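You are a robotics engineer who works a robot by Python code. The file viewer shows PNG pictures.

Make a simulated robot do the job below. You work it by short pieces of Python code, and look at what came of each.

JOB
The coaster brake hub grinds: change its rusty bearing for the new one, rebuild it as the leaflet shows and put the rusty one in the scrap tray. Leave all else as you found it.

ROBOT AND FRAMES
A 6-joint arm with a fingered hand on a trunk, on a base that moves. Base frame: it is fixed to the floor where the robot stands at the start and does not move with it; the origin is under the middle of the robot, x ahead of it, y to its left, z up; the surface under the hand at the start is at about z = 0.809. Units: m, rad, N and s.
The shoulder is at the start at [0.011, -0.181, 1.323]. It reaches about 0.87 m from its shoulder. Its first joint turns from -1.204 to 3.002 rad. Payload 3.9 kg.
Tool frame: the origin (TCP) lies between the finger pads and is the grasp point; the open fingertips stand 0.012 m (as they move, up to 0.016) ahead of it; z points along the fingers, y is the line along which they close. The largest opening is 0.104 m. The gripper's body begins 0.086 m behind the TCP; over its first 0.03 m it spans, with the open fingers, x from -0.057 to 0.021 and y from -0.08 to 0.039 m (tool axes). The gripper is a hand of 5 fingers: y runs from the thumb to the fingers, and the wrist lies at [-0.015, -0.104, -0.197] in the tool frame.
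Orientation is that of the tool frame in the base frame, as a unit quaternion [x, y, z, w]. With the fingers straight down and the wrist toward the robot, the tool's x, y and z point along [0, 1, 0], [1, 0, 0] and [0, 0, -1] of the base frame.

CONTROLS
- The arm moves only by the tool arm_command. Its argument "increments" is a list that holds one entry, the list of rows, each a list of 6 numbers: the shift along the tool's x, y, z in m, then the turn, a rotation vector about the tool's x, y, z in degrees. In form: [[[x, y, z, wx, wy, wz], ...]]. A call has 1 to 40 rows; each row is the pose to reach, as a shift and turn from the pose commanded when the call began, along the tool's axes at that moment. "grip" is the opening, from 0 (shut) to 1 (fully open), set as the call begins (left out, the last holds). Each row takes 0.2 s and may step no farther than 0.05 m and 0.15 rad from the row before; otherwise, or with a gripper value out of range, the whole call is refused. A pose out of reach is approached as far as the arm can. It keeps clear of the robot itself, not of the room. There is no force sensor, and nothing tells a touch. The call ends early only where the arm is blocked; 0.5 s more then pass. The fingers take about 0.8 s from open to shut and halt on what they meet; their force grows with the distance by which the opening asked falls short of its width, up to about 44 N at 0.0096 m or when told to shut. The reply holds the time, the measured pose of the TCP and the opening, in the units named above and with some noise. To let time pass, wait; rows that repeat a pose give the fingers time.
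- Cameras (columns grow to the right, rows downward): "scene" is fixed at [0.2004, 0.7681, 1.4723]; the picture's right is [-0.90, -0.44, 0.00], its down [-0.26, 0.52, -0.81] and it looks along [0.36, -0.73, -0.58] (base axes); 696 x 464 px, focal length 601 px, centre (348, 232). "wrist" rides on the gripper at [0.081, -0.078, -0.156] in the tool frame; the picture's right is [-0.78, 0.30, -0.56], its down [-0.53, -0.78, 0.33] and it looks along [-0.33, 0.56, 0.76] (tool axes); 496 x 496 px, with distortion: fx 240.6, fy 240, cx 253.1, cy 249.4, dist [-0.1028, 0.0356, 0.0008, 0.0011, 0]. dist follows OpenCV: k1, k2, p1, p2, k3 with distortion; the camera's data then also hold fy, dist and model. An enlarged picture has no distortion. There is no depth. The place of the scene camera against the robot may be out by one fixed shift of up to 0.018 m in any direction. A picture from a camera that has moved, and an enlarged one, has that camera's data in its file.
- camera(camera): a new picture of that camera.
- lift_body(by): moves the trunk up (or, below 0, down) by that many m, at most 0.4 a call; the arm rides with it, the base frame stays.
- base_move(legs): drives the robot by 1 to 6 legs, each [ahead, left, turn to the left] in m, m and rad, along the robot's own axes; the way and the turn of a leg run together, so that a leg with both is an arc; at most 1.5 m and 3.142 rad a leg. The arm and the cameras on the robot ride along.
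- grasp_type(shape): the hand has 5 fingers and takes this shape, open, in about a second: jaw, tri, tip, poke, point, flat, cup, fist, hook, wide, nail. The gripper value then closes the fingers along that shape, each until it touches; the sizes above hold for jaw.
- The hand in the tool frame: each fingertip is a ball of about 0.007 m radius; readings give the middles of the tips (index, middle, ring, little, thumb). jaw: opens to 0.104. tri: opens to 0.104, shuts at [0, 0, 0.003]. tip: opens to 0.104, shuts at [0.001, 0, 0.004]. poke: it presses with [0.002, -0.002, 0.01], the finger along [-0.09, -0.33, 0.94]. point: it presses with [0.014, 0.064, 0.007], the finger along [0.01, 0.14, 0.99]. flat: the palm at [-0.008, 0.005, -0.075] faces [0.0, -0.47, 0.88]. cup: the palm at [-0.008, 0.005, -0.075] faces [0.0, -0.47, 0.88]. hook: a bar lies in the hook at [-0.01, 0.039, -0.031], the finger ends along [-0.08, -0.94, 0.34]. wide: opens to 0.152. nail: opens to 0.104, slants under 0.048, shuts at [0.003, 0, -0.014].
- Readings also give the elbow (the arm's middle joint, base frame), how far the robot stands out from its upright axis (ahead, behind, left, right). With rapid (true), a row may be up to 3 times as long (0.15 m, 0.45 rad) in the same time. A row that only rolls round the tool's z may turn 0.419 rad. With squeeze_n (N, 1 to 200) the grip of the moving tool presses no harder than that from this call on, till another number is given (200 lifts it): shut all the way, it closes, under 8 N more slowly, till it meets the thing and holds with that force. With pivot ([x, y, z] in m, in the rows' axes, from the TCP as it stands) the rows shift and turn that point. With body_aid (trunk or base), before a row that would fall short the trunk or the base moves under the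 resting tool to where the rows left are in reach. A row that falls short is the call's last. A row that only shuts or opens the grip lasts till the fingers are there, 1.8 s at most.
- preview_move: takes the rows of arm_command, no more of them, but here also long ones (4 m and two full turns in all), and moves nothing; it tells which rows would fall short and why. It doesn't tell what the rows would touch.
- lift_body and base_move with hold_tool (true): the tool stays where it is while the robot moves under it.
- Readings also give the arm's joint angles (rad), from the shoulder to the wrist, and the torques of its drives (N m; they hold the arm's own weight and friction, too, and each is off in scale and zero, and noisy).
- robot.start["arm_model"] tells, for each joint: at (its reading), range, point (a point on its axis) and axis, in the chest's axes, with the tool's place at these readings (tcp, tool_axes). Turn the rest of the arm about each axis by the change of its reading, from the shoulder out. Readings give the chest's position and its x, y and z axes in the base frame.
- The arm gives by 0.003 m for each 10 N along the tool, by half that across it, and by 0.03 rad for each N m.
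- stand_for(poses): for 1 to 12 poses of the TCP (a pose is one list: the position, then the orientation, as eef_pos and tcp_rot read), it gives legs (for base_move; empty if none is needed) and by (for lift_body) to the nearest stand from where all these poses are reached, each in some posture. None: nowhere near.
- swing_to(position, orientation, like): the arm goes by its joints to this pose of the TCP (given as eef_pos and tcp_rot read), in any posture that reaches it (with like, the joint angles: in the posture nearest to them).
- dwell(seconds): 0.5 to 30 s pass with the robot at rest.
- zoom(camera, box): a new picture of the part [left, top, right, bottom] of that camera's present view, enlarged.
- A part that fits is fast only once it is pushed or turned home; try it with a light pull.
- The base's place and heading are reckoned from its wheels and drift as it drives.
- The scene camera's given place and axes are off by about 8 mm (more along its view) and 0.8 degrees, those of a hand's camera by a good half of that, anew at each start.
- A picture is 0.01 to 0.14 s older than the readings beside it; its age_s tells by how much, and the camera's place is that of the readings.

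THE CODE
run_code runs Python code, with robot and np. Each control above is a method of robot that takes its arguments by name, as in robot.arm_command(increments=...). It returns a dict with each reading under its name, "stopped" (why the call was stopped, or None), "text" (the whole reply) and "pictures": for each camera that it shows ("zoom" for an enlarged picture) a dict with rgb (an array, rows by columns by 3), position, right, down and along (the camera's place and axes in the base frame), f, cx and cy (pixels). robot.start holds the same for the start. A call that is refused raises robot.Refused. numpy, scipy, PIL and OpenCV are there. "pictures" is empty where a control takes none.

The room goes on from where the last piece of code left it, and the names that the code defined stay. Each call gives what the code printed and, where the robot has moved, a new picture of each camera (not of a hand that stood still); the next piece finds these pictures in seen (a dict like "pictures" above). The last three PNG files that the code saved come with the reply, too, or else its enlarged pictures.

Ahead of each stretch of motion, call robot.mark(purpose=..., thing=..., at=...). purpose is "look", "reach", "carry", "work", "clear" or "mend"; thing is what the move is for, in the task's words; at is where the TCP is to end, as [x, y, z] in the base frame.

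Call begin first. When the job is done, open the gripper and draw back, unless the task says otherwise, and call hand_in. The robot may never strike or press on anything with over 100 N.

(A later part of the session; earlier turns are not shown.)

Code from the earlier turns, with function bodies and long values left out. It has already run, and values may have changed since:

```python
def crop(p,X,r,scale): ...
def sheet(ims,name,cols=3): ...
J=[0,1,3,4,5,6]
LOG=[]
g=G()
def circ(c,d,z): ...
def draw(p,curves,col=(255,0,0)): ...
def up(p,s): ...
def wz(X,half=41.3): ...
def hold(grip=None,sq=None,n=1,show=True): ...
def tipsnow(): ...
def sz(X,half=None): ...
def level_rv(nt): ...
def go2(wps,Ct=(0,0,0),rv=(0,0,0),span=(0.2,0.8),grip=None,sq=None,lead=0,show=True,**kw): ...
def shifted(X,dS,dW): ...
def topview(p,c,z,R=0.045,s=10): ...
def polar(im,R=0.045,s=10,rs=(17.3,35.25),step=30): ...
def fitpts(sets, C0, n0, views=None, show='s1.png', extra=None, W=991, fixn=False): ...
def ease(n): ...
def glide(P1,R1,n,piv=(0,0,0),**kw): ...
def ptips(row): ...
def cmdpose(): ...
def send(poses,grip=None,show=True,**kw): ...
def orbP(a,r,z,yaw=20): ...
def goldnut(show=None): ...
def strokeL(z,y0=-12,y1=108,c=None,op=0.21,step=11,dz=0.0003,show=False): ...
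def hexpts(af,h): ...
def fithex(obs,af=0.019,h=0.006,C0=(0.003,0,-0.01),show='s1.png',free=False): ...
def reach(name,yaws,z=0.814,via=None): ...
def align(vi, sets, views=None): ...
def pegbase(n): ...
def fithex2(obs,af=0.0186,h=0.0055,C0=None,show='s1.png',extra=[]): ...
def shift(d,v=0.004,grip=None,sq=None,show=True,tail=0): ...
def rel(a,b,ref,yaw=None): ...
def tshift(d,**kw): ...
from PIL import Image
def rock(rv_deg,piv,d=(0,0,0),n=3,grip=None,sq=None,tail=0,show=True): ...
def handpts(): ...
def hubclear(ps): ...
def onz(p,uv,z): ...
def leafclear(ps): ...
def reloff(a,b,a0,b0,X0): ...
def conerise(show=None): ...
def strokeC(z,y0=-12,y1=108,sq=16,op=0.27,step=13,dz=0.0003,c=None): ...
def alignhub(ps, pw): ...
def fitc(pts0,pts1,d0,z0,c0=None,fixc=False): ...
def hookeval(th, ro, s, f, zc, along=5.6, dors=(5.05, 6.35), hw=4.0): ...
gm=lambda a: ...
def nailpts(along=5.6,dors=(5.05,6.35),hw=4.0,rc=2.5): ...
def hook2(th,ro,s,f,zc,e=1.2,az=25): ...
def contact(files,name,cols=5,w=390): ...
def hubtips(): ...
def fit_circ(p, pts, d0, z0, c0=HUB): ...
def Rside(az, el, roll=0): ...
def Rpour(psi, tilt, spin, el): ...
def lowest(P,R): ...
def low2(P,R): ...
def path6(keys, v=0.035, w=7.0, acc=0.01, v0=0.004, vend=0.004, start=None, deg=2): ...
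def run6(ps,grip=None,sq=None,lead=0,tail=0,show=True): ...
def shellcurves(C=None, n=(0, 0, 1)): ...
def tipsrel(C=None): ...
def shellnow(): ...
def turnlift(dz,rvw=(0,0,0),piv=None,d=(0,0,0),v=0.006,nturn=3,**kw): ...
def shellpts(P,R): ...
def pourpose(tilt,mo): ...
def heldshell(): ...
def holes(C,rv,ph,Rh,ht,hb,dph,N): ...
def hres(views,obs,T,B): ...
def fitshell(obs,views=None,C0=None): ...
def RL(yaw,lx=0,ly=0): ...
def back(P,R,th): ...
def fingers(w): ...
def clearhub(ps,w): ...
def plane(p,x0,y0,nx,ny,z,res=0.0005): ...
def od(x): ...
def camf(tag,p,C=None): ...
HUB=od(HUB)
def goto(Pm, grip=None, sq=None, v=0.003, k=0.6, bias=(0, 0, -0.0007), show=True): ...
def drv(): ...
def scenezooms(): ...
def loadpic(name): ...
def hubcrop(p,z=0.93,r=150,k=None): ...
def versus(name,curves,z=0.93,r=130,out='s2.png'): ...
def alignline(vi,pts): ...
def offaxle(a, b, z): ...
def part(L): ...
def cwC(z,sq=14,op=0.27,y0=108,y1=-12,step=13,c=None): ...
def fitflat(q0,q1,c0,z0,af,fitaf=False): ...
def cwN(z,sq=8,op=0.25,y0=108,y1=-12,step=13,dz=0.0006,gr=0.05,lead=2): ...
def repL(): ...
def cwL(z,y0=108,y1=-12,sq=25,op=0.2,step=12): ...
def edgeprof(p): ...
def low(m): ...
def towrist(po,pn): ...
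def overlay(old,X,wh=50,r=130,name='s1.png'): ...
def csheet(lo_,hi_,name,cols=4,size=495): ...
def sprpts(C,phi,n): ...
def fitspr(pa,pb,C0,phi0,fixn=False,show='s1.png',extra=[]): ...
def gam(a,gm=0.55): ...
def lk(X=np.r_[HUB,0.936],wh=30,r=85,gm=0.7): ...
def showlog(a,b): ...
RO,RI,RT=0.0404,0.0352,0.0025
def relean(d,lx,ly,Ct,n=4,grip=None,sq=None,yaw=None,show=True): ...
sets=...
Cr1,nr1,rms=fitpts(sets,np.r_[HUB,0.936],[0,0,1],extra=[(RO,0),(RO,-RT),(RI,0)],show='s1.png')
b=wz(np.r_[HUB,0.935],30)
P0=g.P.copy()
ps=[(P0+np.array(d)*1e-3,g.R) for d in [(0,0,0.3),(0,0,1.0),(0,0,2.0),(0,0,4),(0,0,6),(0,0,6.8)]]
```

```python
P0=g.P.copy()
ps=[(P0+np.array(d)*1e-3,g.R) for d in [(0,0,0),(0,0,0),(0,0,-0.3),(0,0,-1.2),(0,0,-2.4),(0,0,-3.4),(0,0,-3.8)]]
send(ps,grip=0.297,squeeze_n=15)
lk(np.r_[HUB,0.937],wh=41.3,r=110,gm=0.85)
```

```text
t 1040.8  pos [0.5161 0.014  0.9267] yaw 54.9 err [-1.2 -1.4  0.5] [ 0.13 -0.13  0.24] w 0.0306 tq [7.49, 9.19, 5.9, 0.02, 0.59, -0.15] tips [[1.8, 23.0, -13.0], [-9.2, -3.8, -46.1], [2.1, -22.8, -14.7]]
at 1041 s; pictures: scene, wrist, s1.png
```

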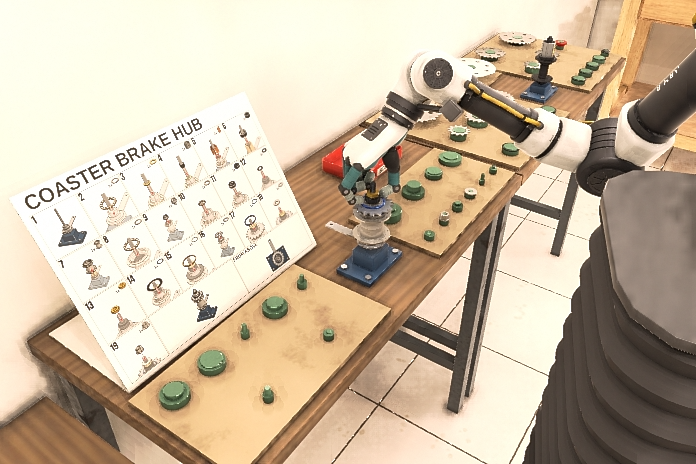

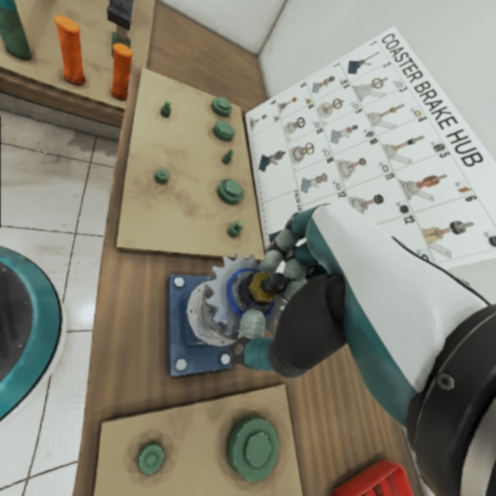

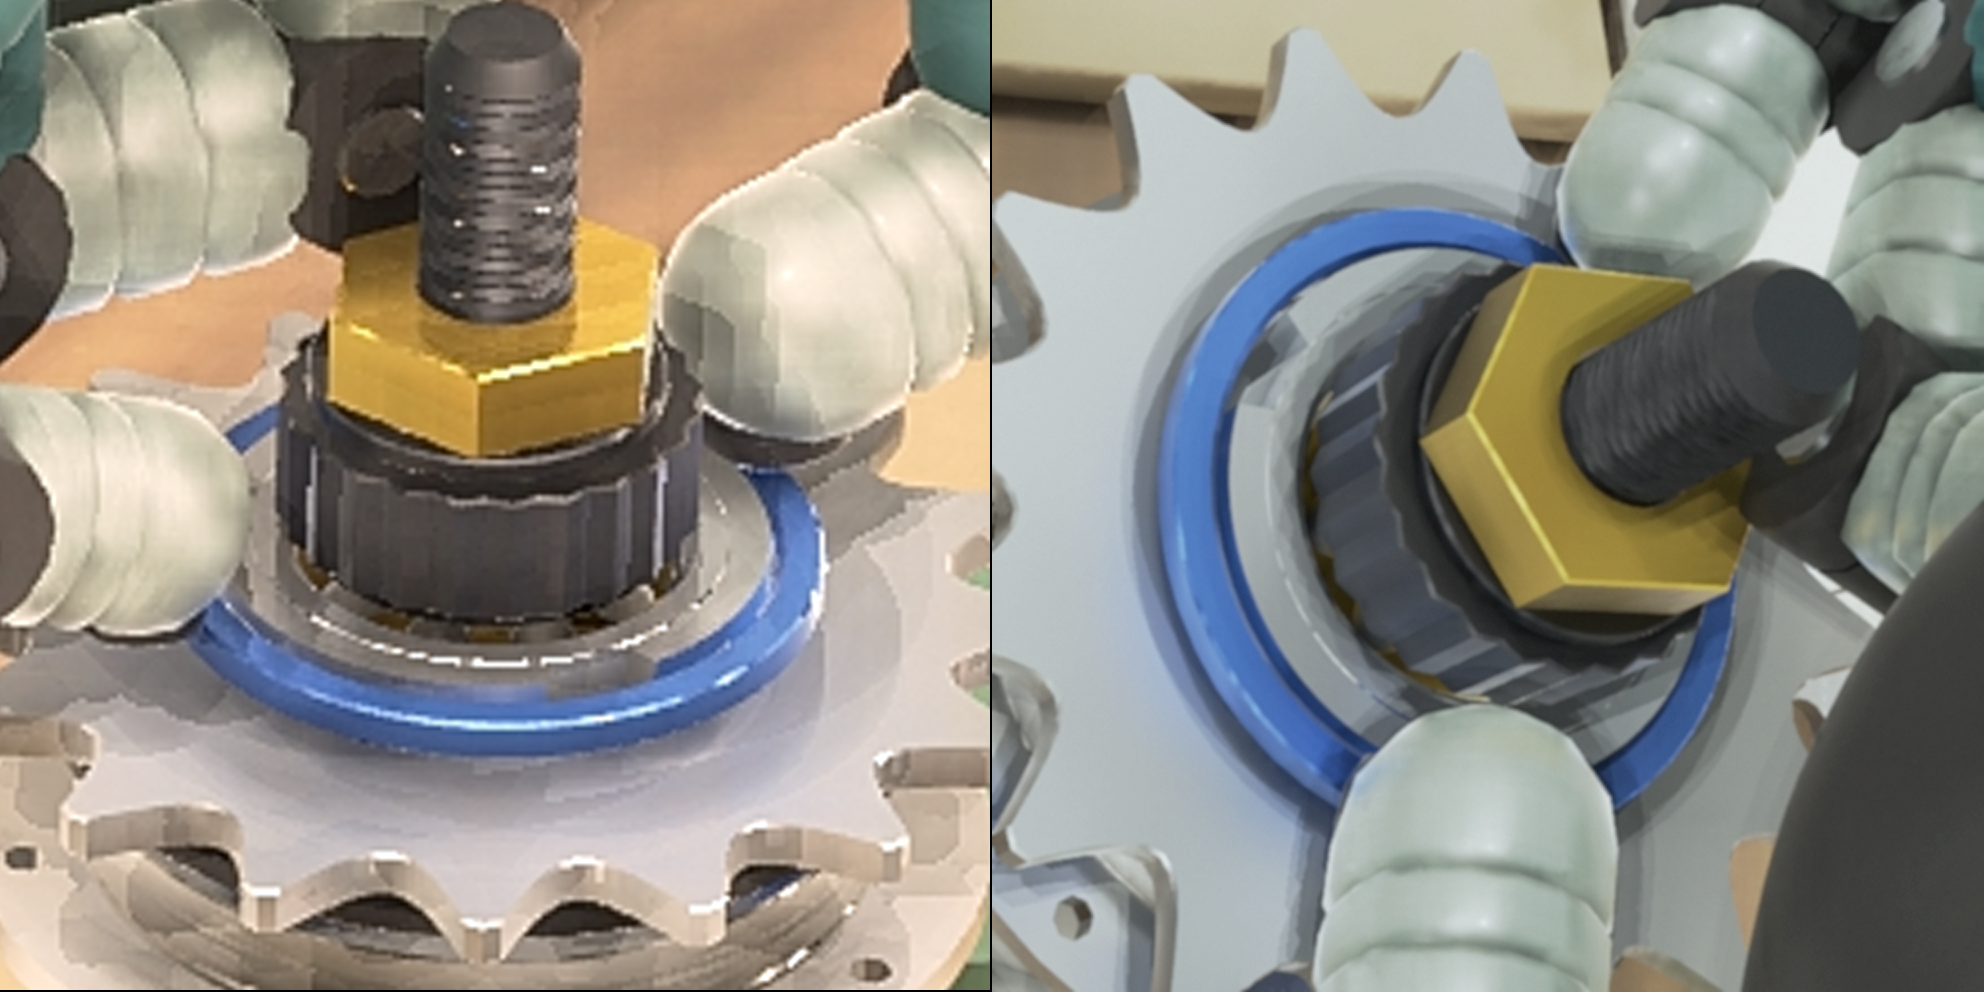

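```python
T=tipsnow();print(((T[[0,4]]-np.r_[HUB,0.9328])*1e3).round(1),np.linalg.norm((T[[0,4],:2]-HUB-[0.0002,-0.0006]),axis=1)*1e3)
a=sz(np.r_[HUB,0.935]);A=camf('S',a)
X1=np.r_[HUB+0.019*np.array([-0.574,-0.819]),0.934];X2=np.r_[HUB+0.019*np.array([0.574,0.819]),0.934]
o=[crop(A,X,45,11) for X in (X2,X1)]
for p in o:p['rgb']=gam(p['rgb'],0.7)
sheet([draw(p,[]) for p in o],'s1.png')
```

```text
[[ 16.9  18.2   7.5]
 [ -9.6 -19.2   8.1]] [25.1336 21.0299]
at 1041 s; pictures: s1.png
```

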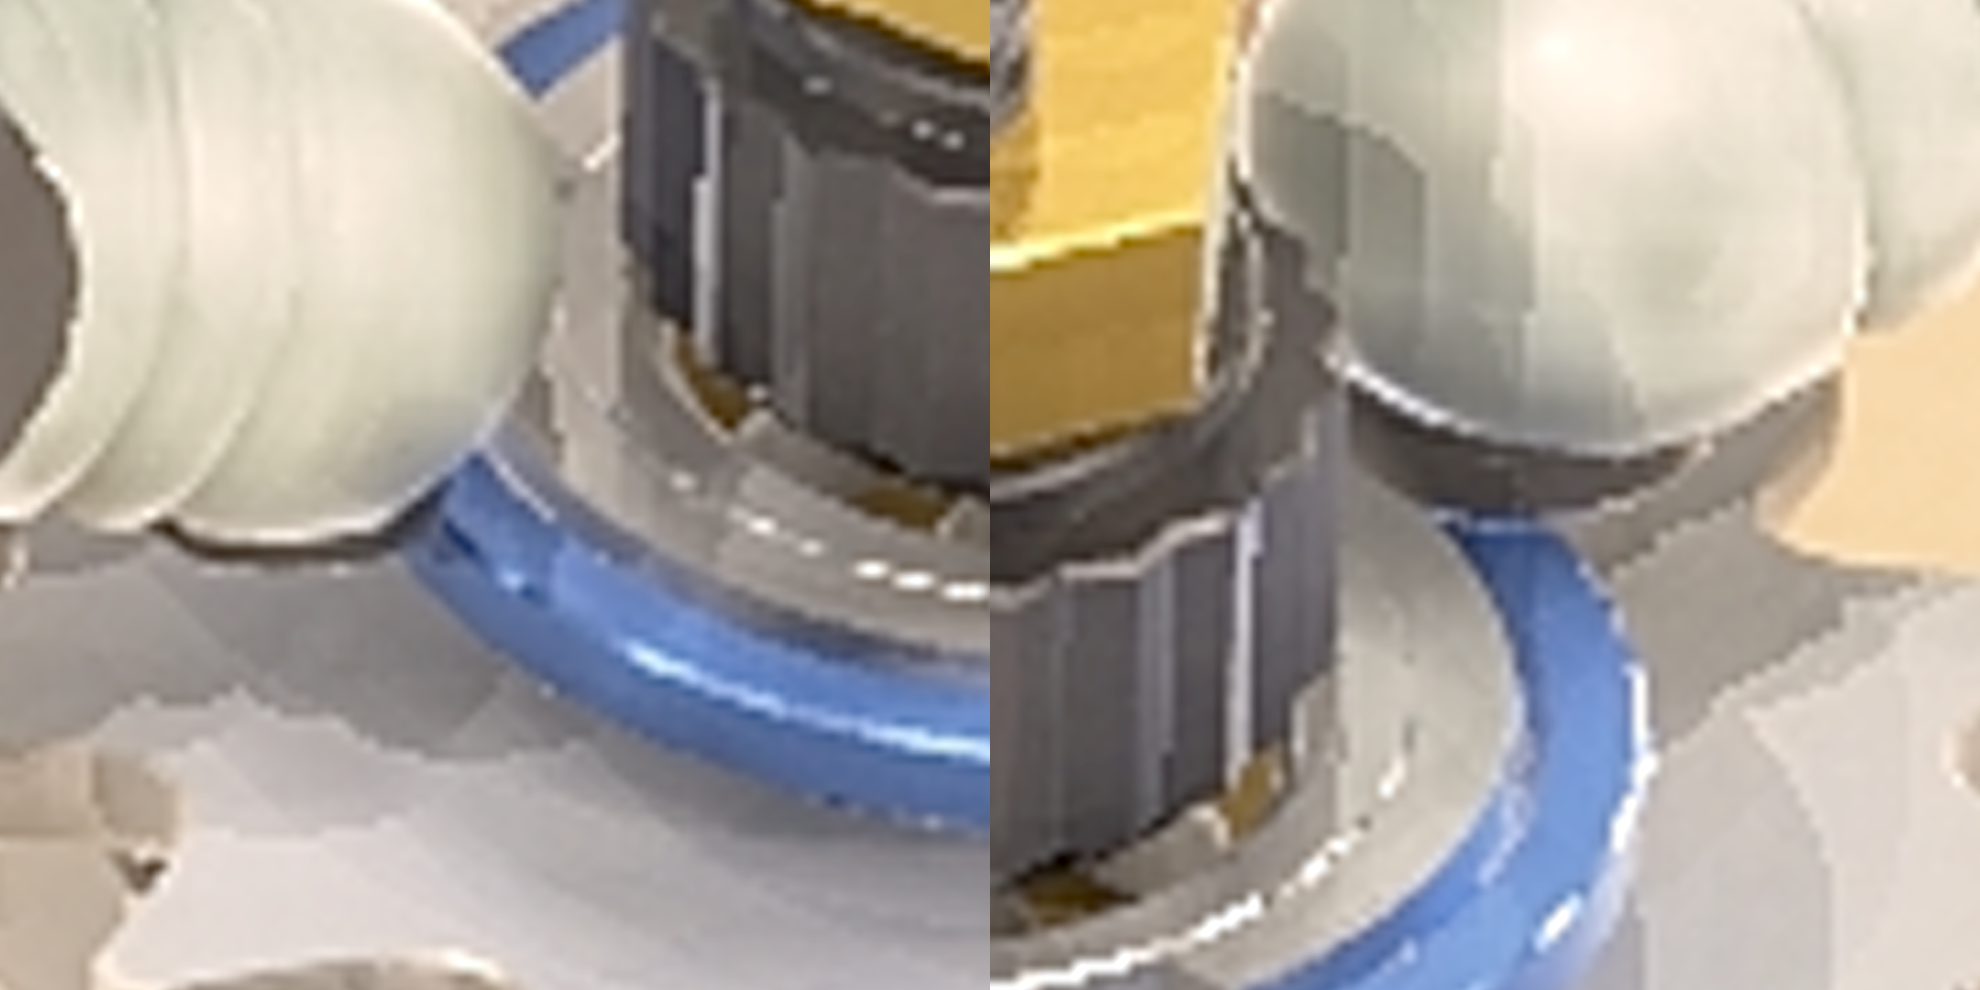

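```python
shift([0,0,-0.0045],v=0.001)
print(np.array(g.r['fingertips'])*1e3)
lk(np.r_[HUB,0.937],wh=41.3,r=110,gm=0.85)
versus('136_zoom',[circ(HUB,0.0404,0.9315),circ(HUB,0.0404,0.929)],z=0.932,r=110)
```

```text
t 1042.3  pos [0.5154 0.0144 0.9268] yaw 54.8 err [-1.8 -1.1  5.1] [ 0.01 -0.13  0.19] w 0.0312 tq [5.46, 6.28, 4.25, 0.13, -0.21, -0.12] tips [[2.0, 22.0, -13.7], [-9.2, -3.8, -46.1], [2.1, -22.8, -14.7]]
[[  2.   22.  -13.7]
 [ -9.2  -3.8 -46.1]
 [-24.8  -7.  -55.1]
 [-35.5  -7.5 -60.7]
 [  2.1 -22.8 -14.7]]
at 1042 s; pictures: scene, wrist, s1.png, s2.png
```

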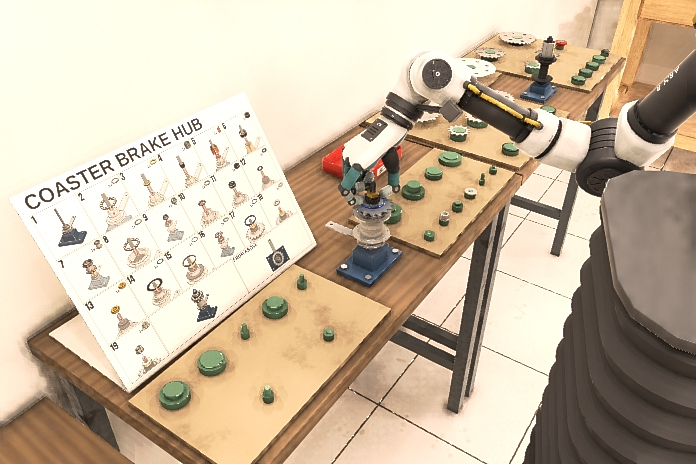

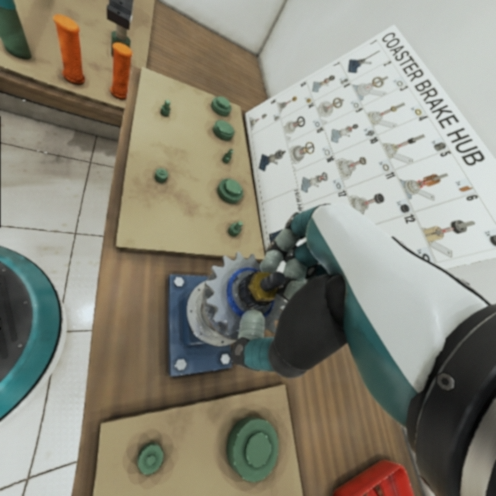

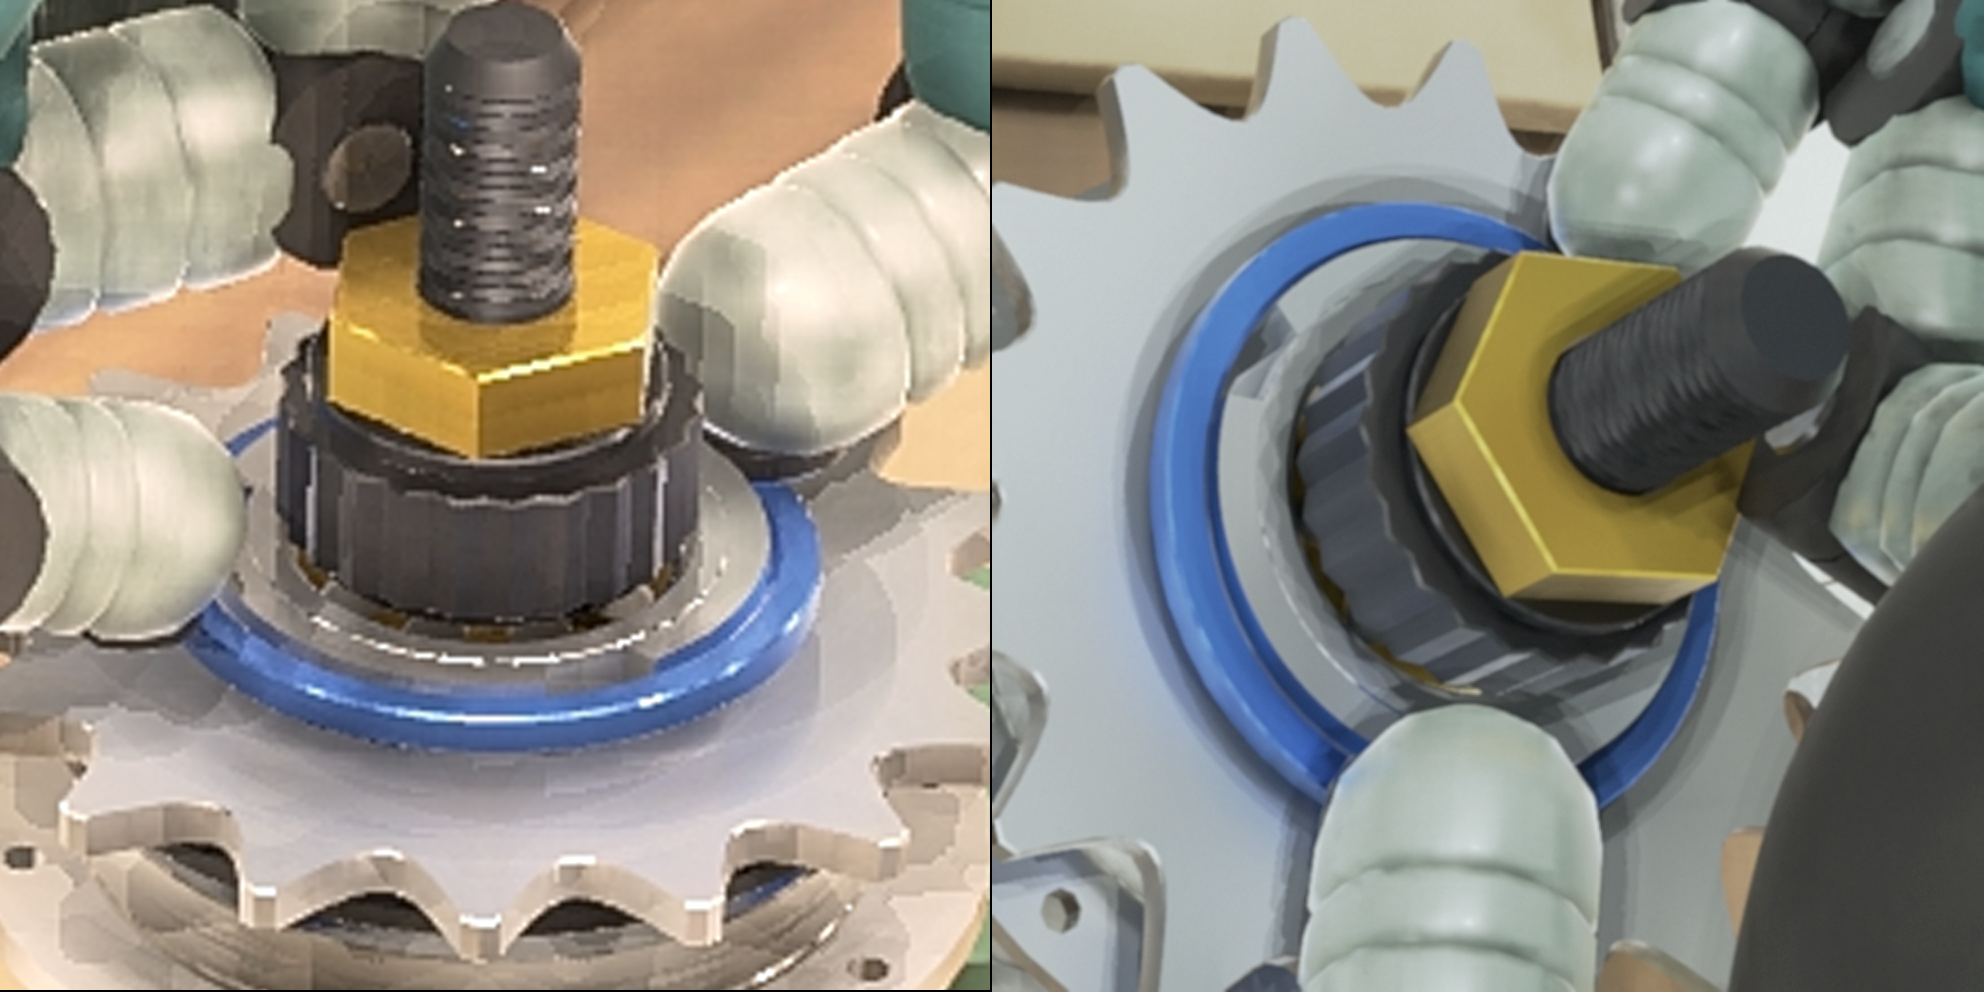

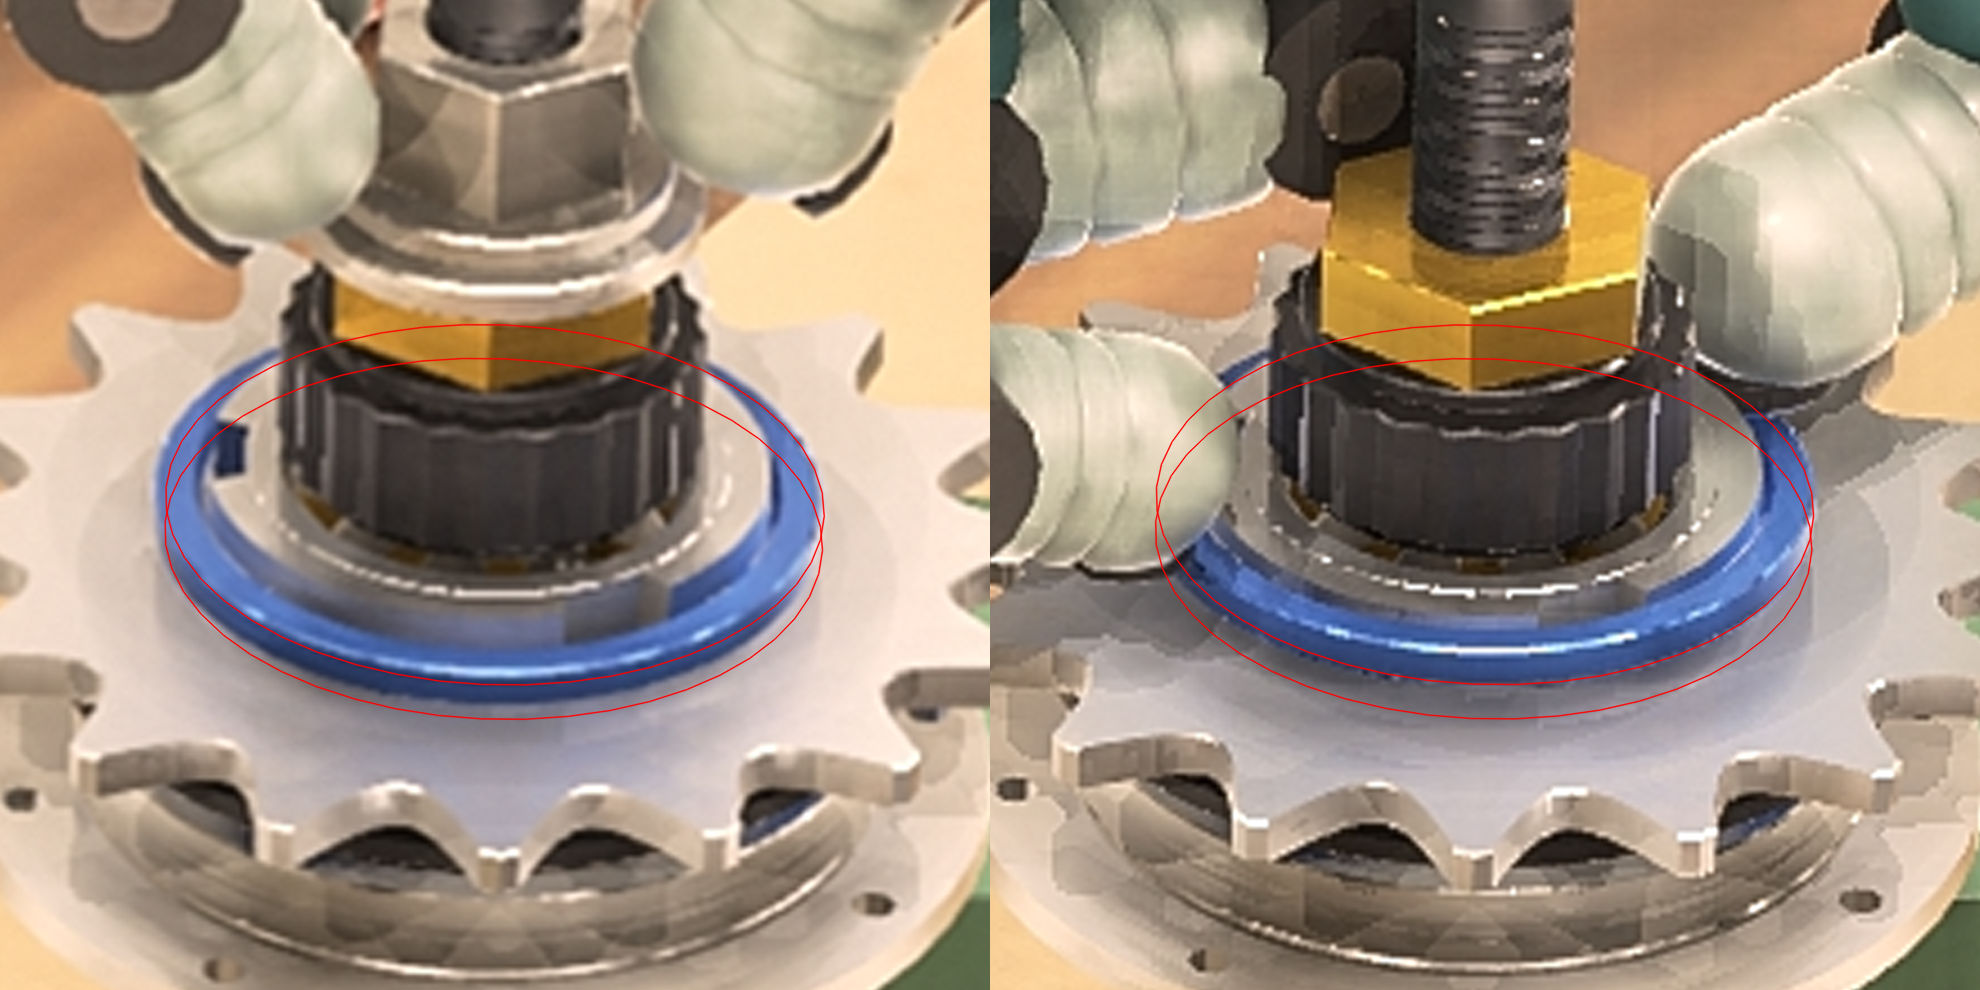

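```python
ex=g.R[:,0]*[1,1,0]
shift(ex*0.001+[0,0,-0.0045],v=0.001)
lk(np.r_[HUB,0.937],wh=41.3,r=110,gm=0.85)
versus('136_zoom',[circ(HUB,0.0404,0.9315),circ(HUB,0.0404,0.929)],z=0.932,r=110)
```

```text
t 1043.5  pos [0.5155 0.015  0.9253] yaw 54.8 err [-0.9 -1.   8.1] [ 0.08 -0.28  0.19] w 0.0313 tq [2.52, 4.96, 2.34, 0.37, -0.98, -0.12] tips [[2.0, 23.6, -15.0], [-9.2, -3.8, -46.1], [2.1, -22.8, -14.7]]
at 1044 s; pictures: scene, wrist, s1.png, s2.png
```

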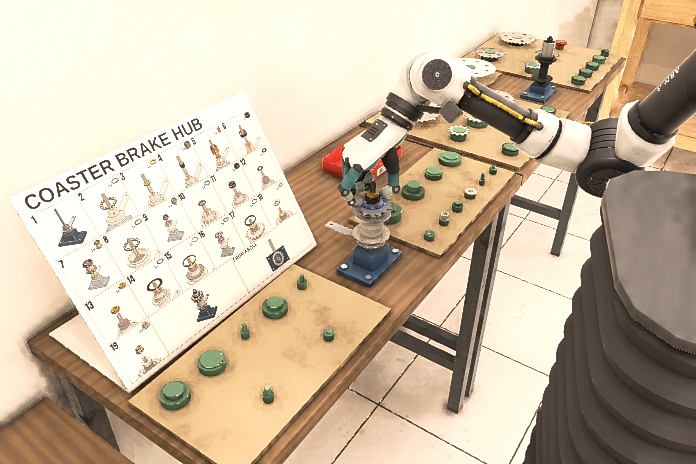

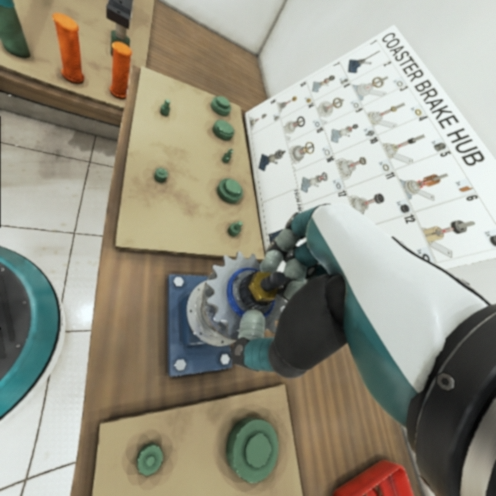

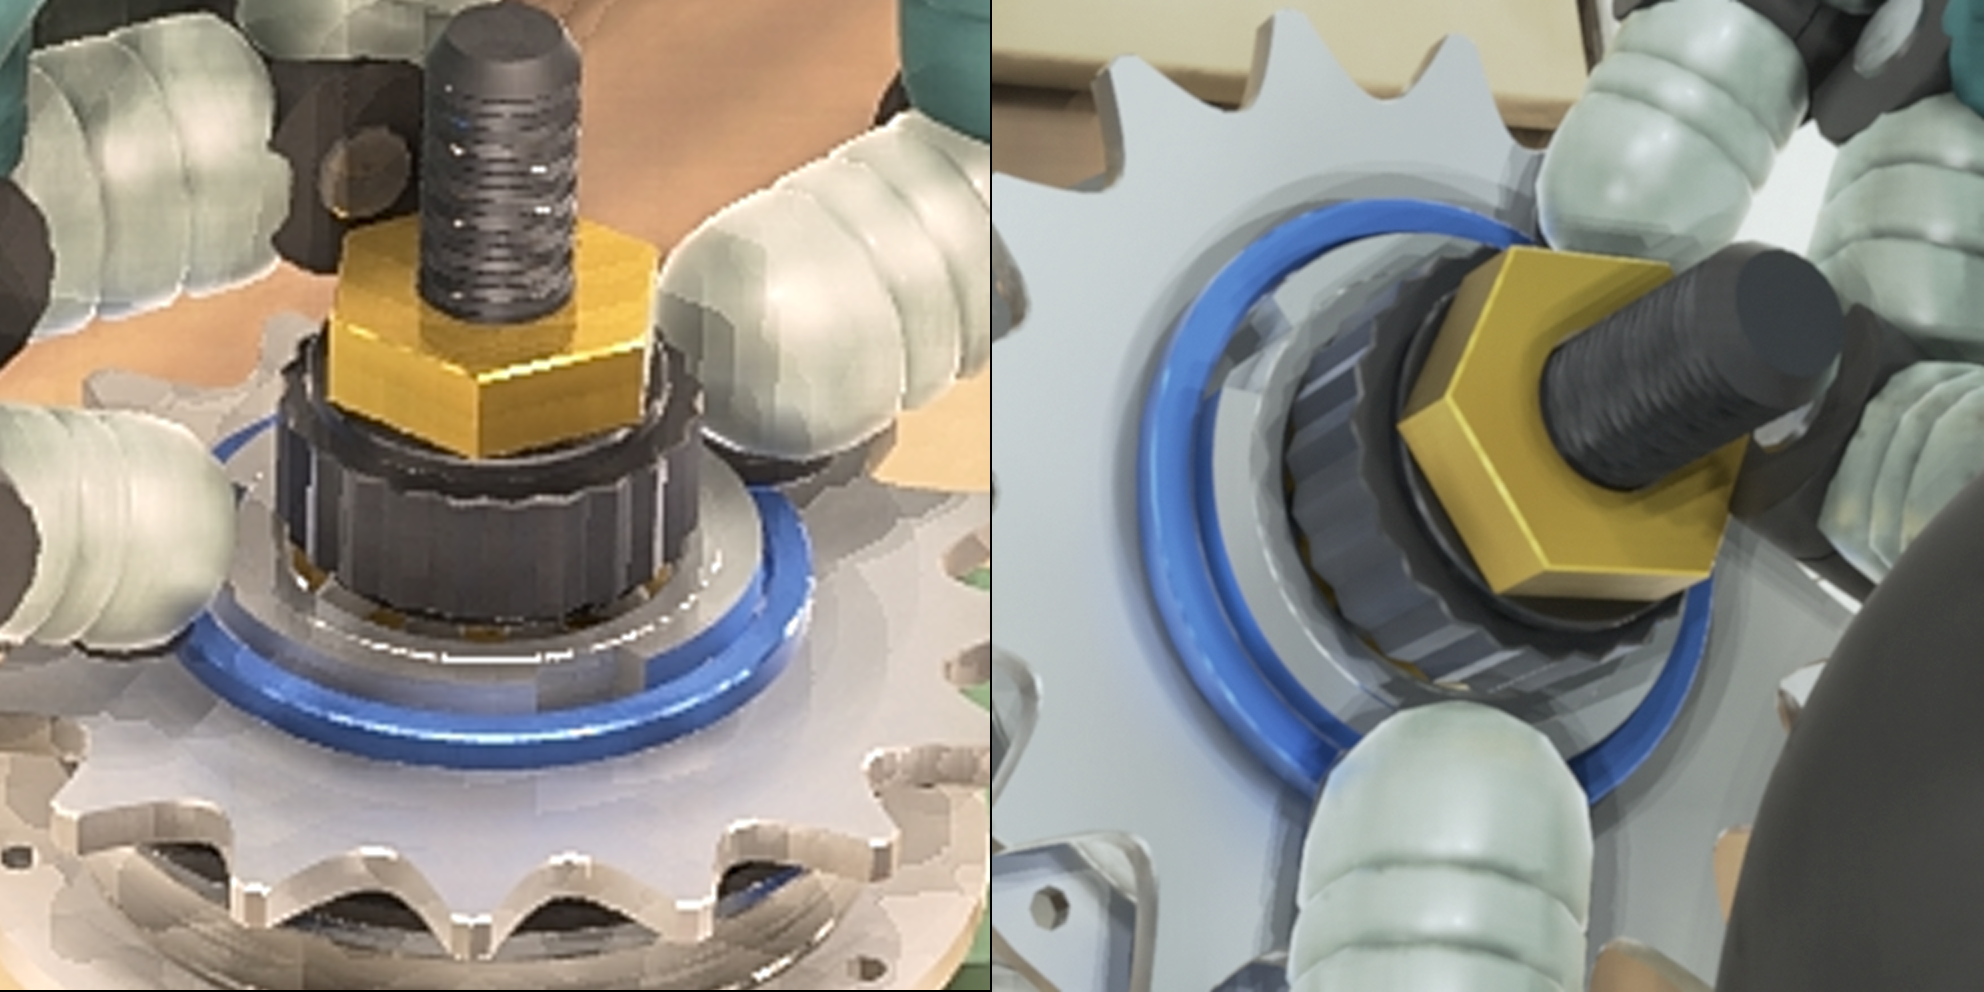

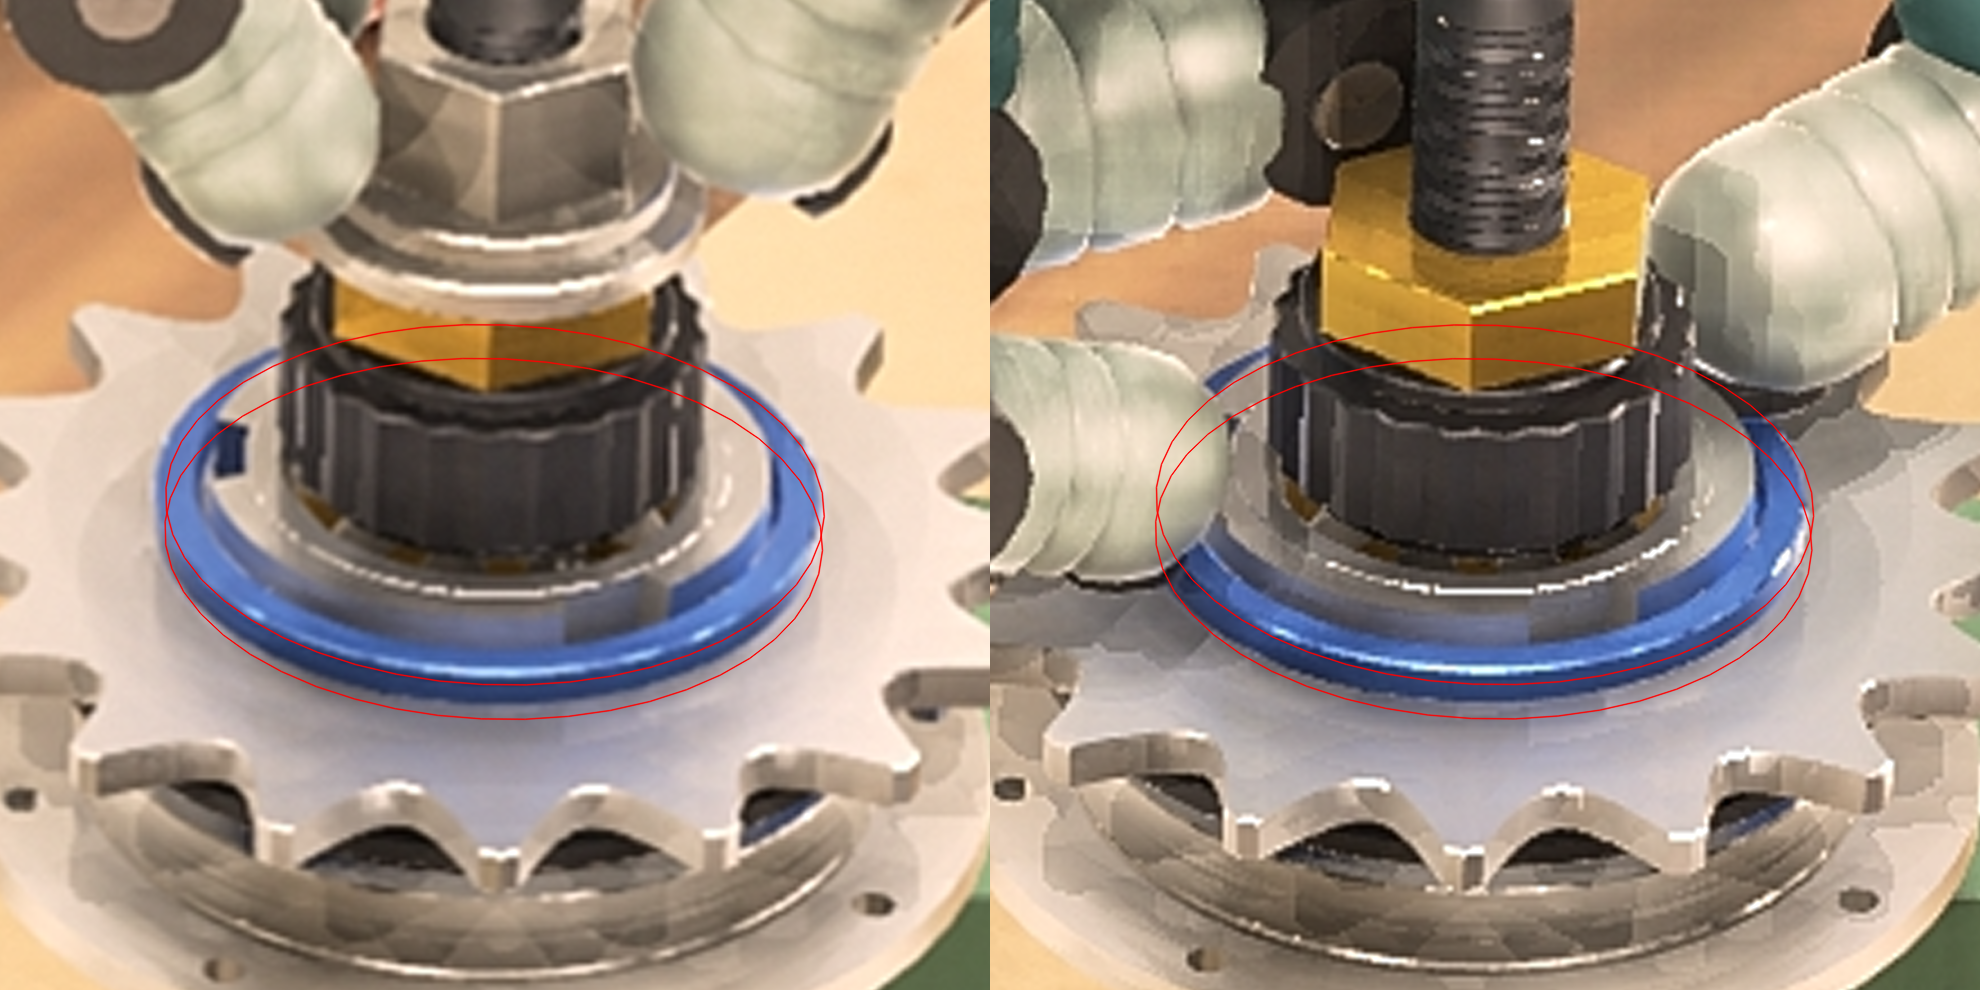

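```python
for i in range(108,130):
    L=LOG[i];P,R=L['cmd'];print(i,L['time_s'],'cmdz %.4f meas %.4f'%(P[2],L['cam'][0][2]),'w',L['gripper_width'],[L['joint torques'][j] for j in J],(np.array(L['fingertips'])[[0,4]]*1e3).round(1).tolist())
```

```text
108 190.8 cmdz 0.9245 meas 0.9242 w 0.0426 [6.59, 1.06, 6.78, -0.74, 0.94, -0.03] [[0.8, 28.7, -13.5], [0.8, -29.5, -15.2]]
109 191.4 cmdz 0.9220 meas 0.9228 w 0.0426 [6.16, -1.28, 5.72, -0.25, 0.78, -0.01] [[0.6, 28.8, -13.7], [0.8, -29.5, -15.2]]
110 192.1 cmdz 0.9220 meas 0.9225 w 0.0354 [5.46, -1.06, 5.86, -0.23, 0.75, 0.0] [[1.9, 22.9, -13.8], [1.0, -27.2, -15.0]]
111 193.5 cmdz 0.9275 meas 0.9264 w 0.0324 [8.2, -1.22, 8.68, -0.78, 1.24, 0.01] [[1.3, 23.2, -13.5], [0.7, -25.9, -13.0]]
112 194.2 cmdz 0.9275 meas 0.9267 w 0.0315 [7.67, -1.04, 8.89, -0.64, 1.43, 0.09] [[1.3, 23.2, -13.5], [0.7, -25.9, -13.0]]
113 195.1 cmdz 0.9315 meas 0.9280 w 0.0297 [9.45, -0.87, 11.07, -0.49, 1.97, 0.11] [[3.0, 22.5, -11.2], [0.7, -25.9, -13.0]]
114 196.4 cmdz 0.9360 meas 0.9323 w 0.0178 [9.19, -1.4, 9.82, -0.5, 1.68, 0.04] [[5.9, 17.6, -13.1], [2.1, -17.5, -14.1]]
115 197.8 cmdz 0.9325 meas 0.9317 w 0.0418 [6.38, 1.39, 7.44, -0.76, 0.97, -0.05] [[1.7, 28.0, -14.1], [1.3, -28.8, -15.1]]
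116 198.9 cmdz 0.9210 meas 0.9228 w 0.0417 [4.67, -1.34, 5.57, -0.24, 0.44, -0.05] [[1.7, 28.0, -14.1], [1.3, -28.8, -15.1]]
117 199.9 cmdz 0.9210 meas 0.9233 w 0.0354 [4.97, -0.66, 5.21, -0.11, -0.2, -0.07] [[1.8, 24.7, -13.7], [2.5, -25.9, -15.3]]
118 200.6 cmdz 0.9210 meas 0.9236 w 0.0352 [5.03, -1.11, 5.48, -0.08, -0.24, -0.12] [[1.8, 24.7, -13.7], [2.5, -25.9, -15.3]]
119 201.7 cmdz 0.9380 meas 0.9362 w 0.025 [5.97, 0.08, 6.71, -0.59, 0.06, -0.12] [[1.8, 18.3, -13.7], [2.4, -17.8, -16.5]]
120 203.0 cmdz 0.9370 meas 0.9361 w 0.0412 [6.31, -0.25, 6.8, -0.93, 0.85, -0.11] [[1.2, 27.4, -14.2], [0.9, -28.7, -14.8]]
121 203.9 cmdz 0.9218 meas 0.9223 w 0.0415 [4.97, -0.65, 5.15, -0.54, 0.45, -0.06] [[2.0, 27.8, -13.5], [0.9, -28.7, -14.8]]
122 204.7 cmdz 0.9218 meas 0.9221 w 0.0357 [4.89, -0.22, 5.55, -0.21, 0.04, -0.04] [[2.1, 24.8, -14.0], [0.7, -24.8, -15.1]]
123 205.6 cmdz 0.9218 meas 0.9222 w 0.0347 [4.35, -0.63, 6.1, -0.39, -0.12, -0.16] [[2.0, 23.8, -14.1], [1.9, -25.3, -15.2]]
124 206.6 cmdz 0.9231 meas 0.9238 w 0.0343 [5.74, 0.82, 6.22, -0.53, 0.02, -0.12] [[2.0, 23.8, -14.1], [1.9, -25.3, -15.2]]
125 207.8 cmdz 0.9251 meas 0.9243 w 0.0329 [6.71, -0.53, 7.28, -0.54, 0.66, -0.04] [[1.2, 24.7, -12.1], [1.2, -25.6, -15.4]]
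126 208.7 cmdz 0.9286 meas 0.9254 w 0.032 [7.11, -0.93, 8.84, -0.75, 0.96, -0.04] [[1.2, 24.7, -12.1], [1.2, -24.6, -14.0]]
127 209.7 cmdz 0.9321 meas 0.9315 w 0.027 [8.19, 1.36, 9.29, -0.99, 0.93, 0.01] [[2.8, 14.9, -16.1], [0.8, -17.8, -16.3]]
128 210.6 cmdz 0.9356 meas 0.9328 w 0.0163 [7.01, -0.02, 8.55, -0.93, 0.73, 0.03] [[3.9, 16.2, -13.6], [1.1, -17.4, -13.5]]
129 211.6 cmdz 0.9336 meas 0.9330 w 0.0432 [5.91, 1.52, 7.27, -0.81, 0.89, -0.08] [[1.1, 30.2, -14.1], [0.9, -28.8, -14.0]]
at 1044 s; pictures: none, as the robot has not moved
```

```python
P0=g.P.copy();print(P0)
xy=P0[:2]+[0.0003,-0.0002]
ps=[(np.r_[xy,z],g.R) for z in (0.9205,0.9238,0.9245,0.9236,0.9224,0.9221)]
send(ps,grip=0.385)
hold(0.25,4)
lk(np.r_[HUB,0.937],wh=41.3,r=110,gm=0.85)
```

```text
[0.5164 0.016  0.9172]
t 1044.9  pos [0.5159 0.0154 0.9249] yaw 54.7 err [-0.9 -0.5  2.8] [0.02 0.03 0.1 ] w 0.0411 tq [4.95, 4.87, 5.11, 0.73, -0.49, -0.04] tips [[0.9, 26.9, -13.7], [-9.2, -3.8, -46.1], [0.8, -28.4, -14.7]]
t 1046.1  pos [0.5141 0.0151 0.9255] yaw 54.8 err [-2.6 -0.7  3.4] [-0.06  0.04  0.14] w 0.0345 tq [5.31, 6.07, 6.29, 0.47, 0.25, 0.02] tips [[2.4, 24.4, -13.9], [-8.9, -3.8, -52.7], [0.7, -25.7, -15.5]]
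at 1046 s; pictures: scene, wrist, s1.png
```

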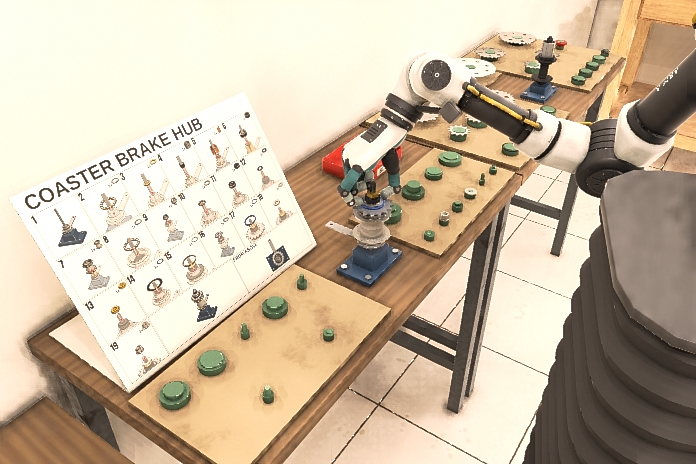

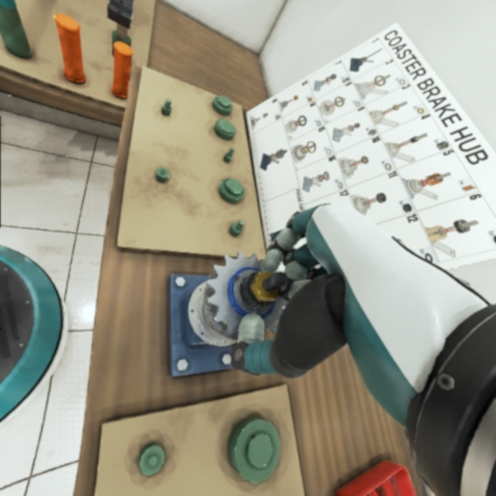

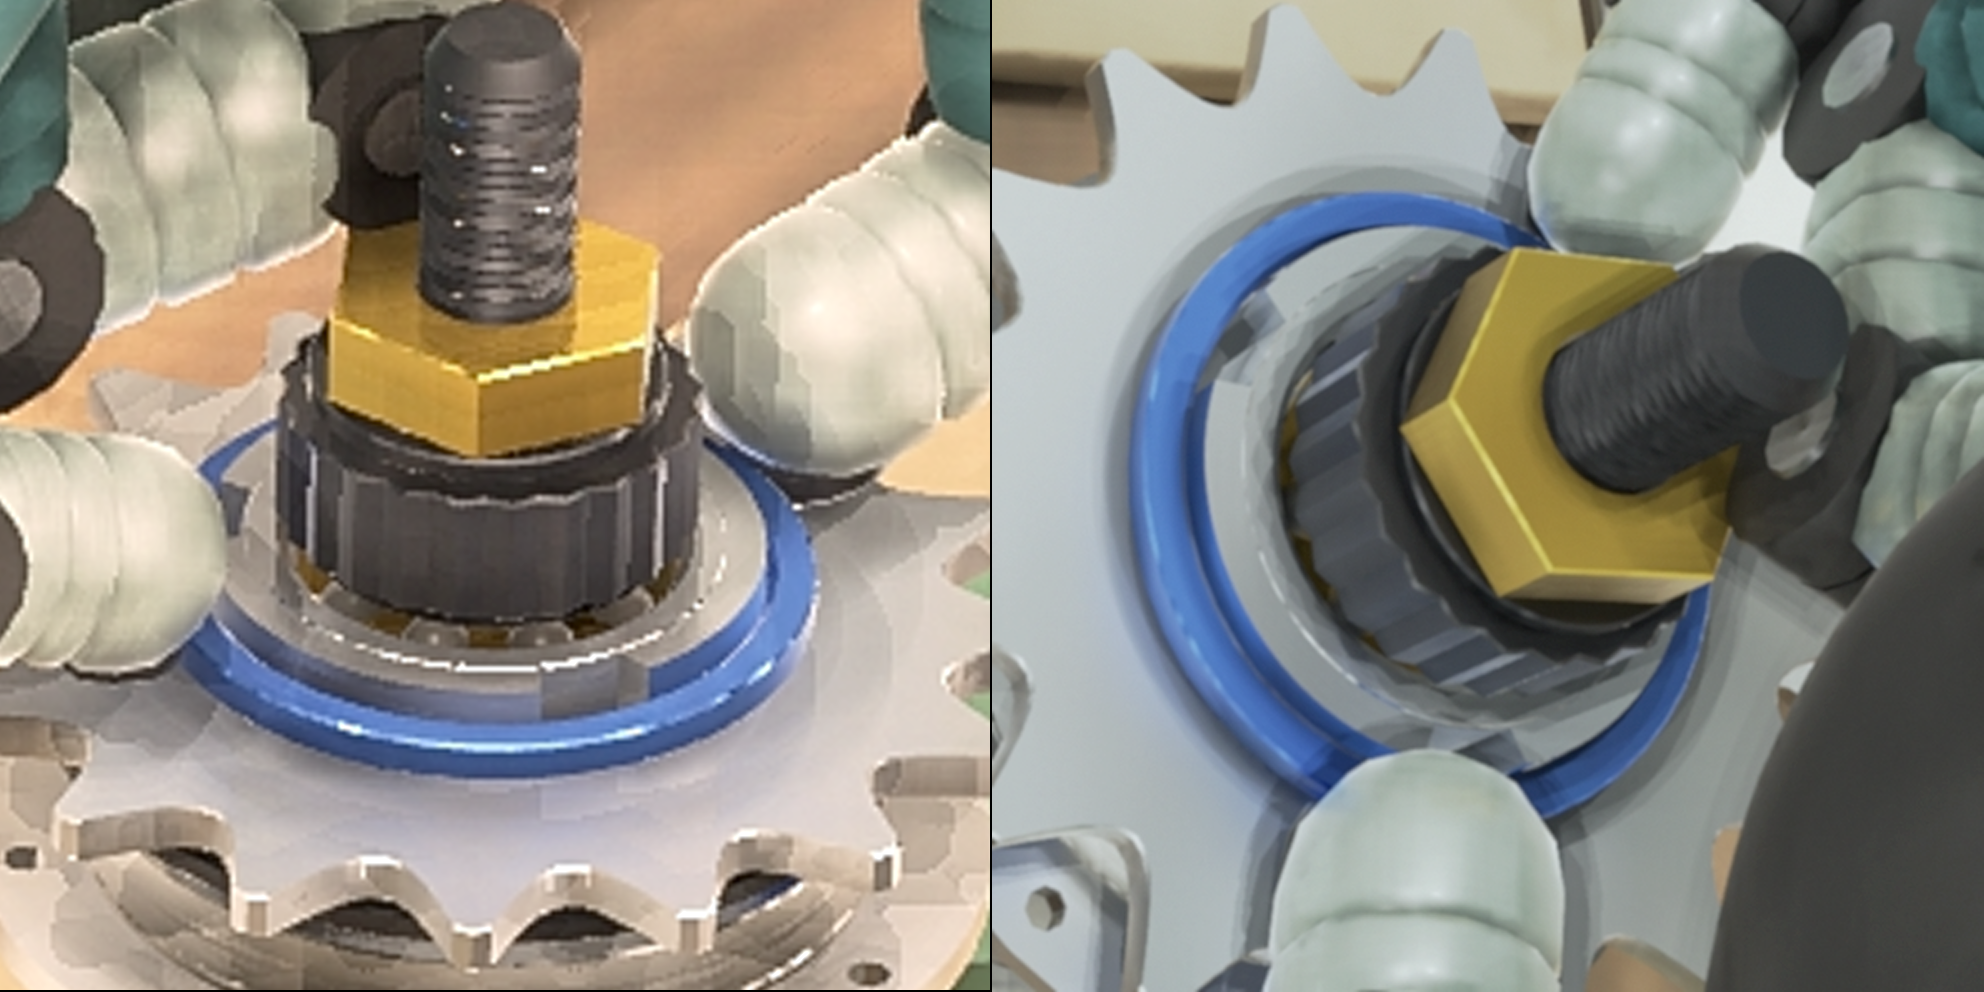

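```python
shift([0,0,0.9274-g.P[2]],v=0.0014)
lk(np.r_[HUB,0.937],wh=41.3,r=110,gm=0.85)
```

```text
t 1047.4  pos [0.5161 0.0152 0.9284] yaw 54.8 err [-0.6 -0.6  1. ] [0.01 0.06 0.2 ] w 0.0285 tq [7.09, 9.64, 6.79, -0.04, 0.83, -0.12] tips [[2.5, 19.9, -15.5], [-9.2, -5.0, -52.9], [1.6, -21.5, -16.3]]
at 1047 s; pictures: scene, wrist, s1.png
```

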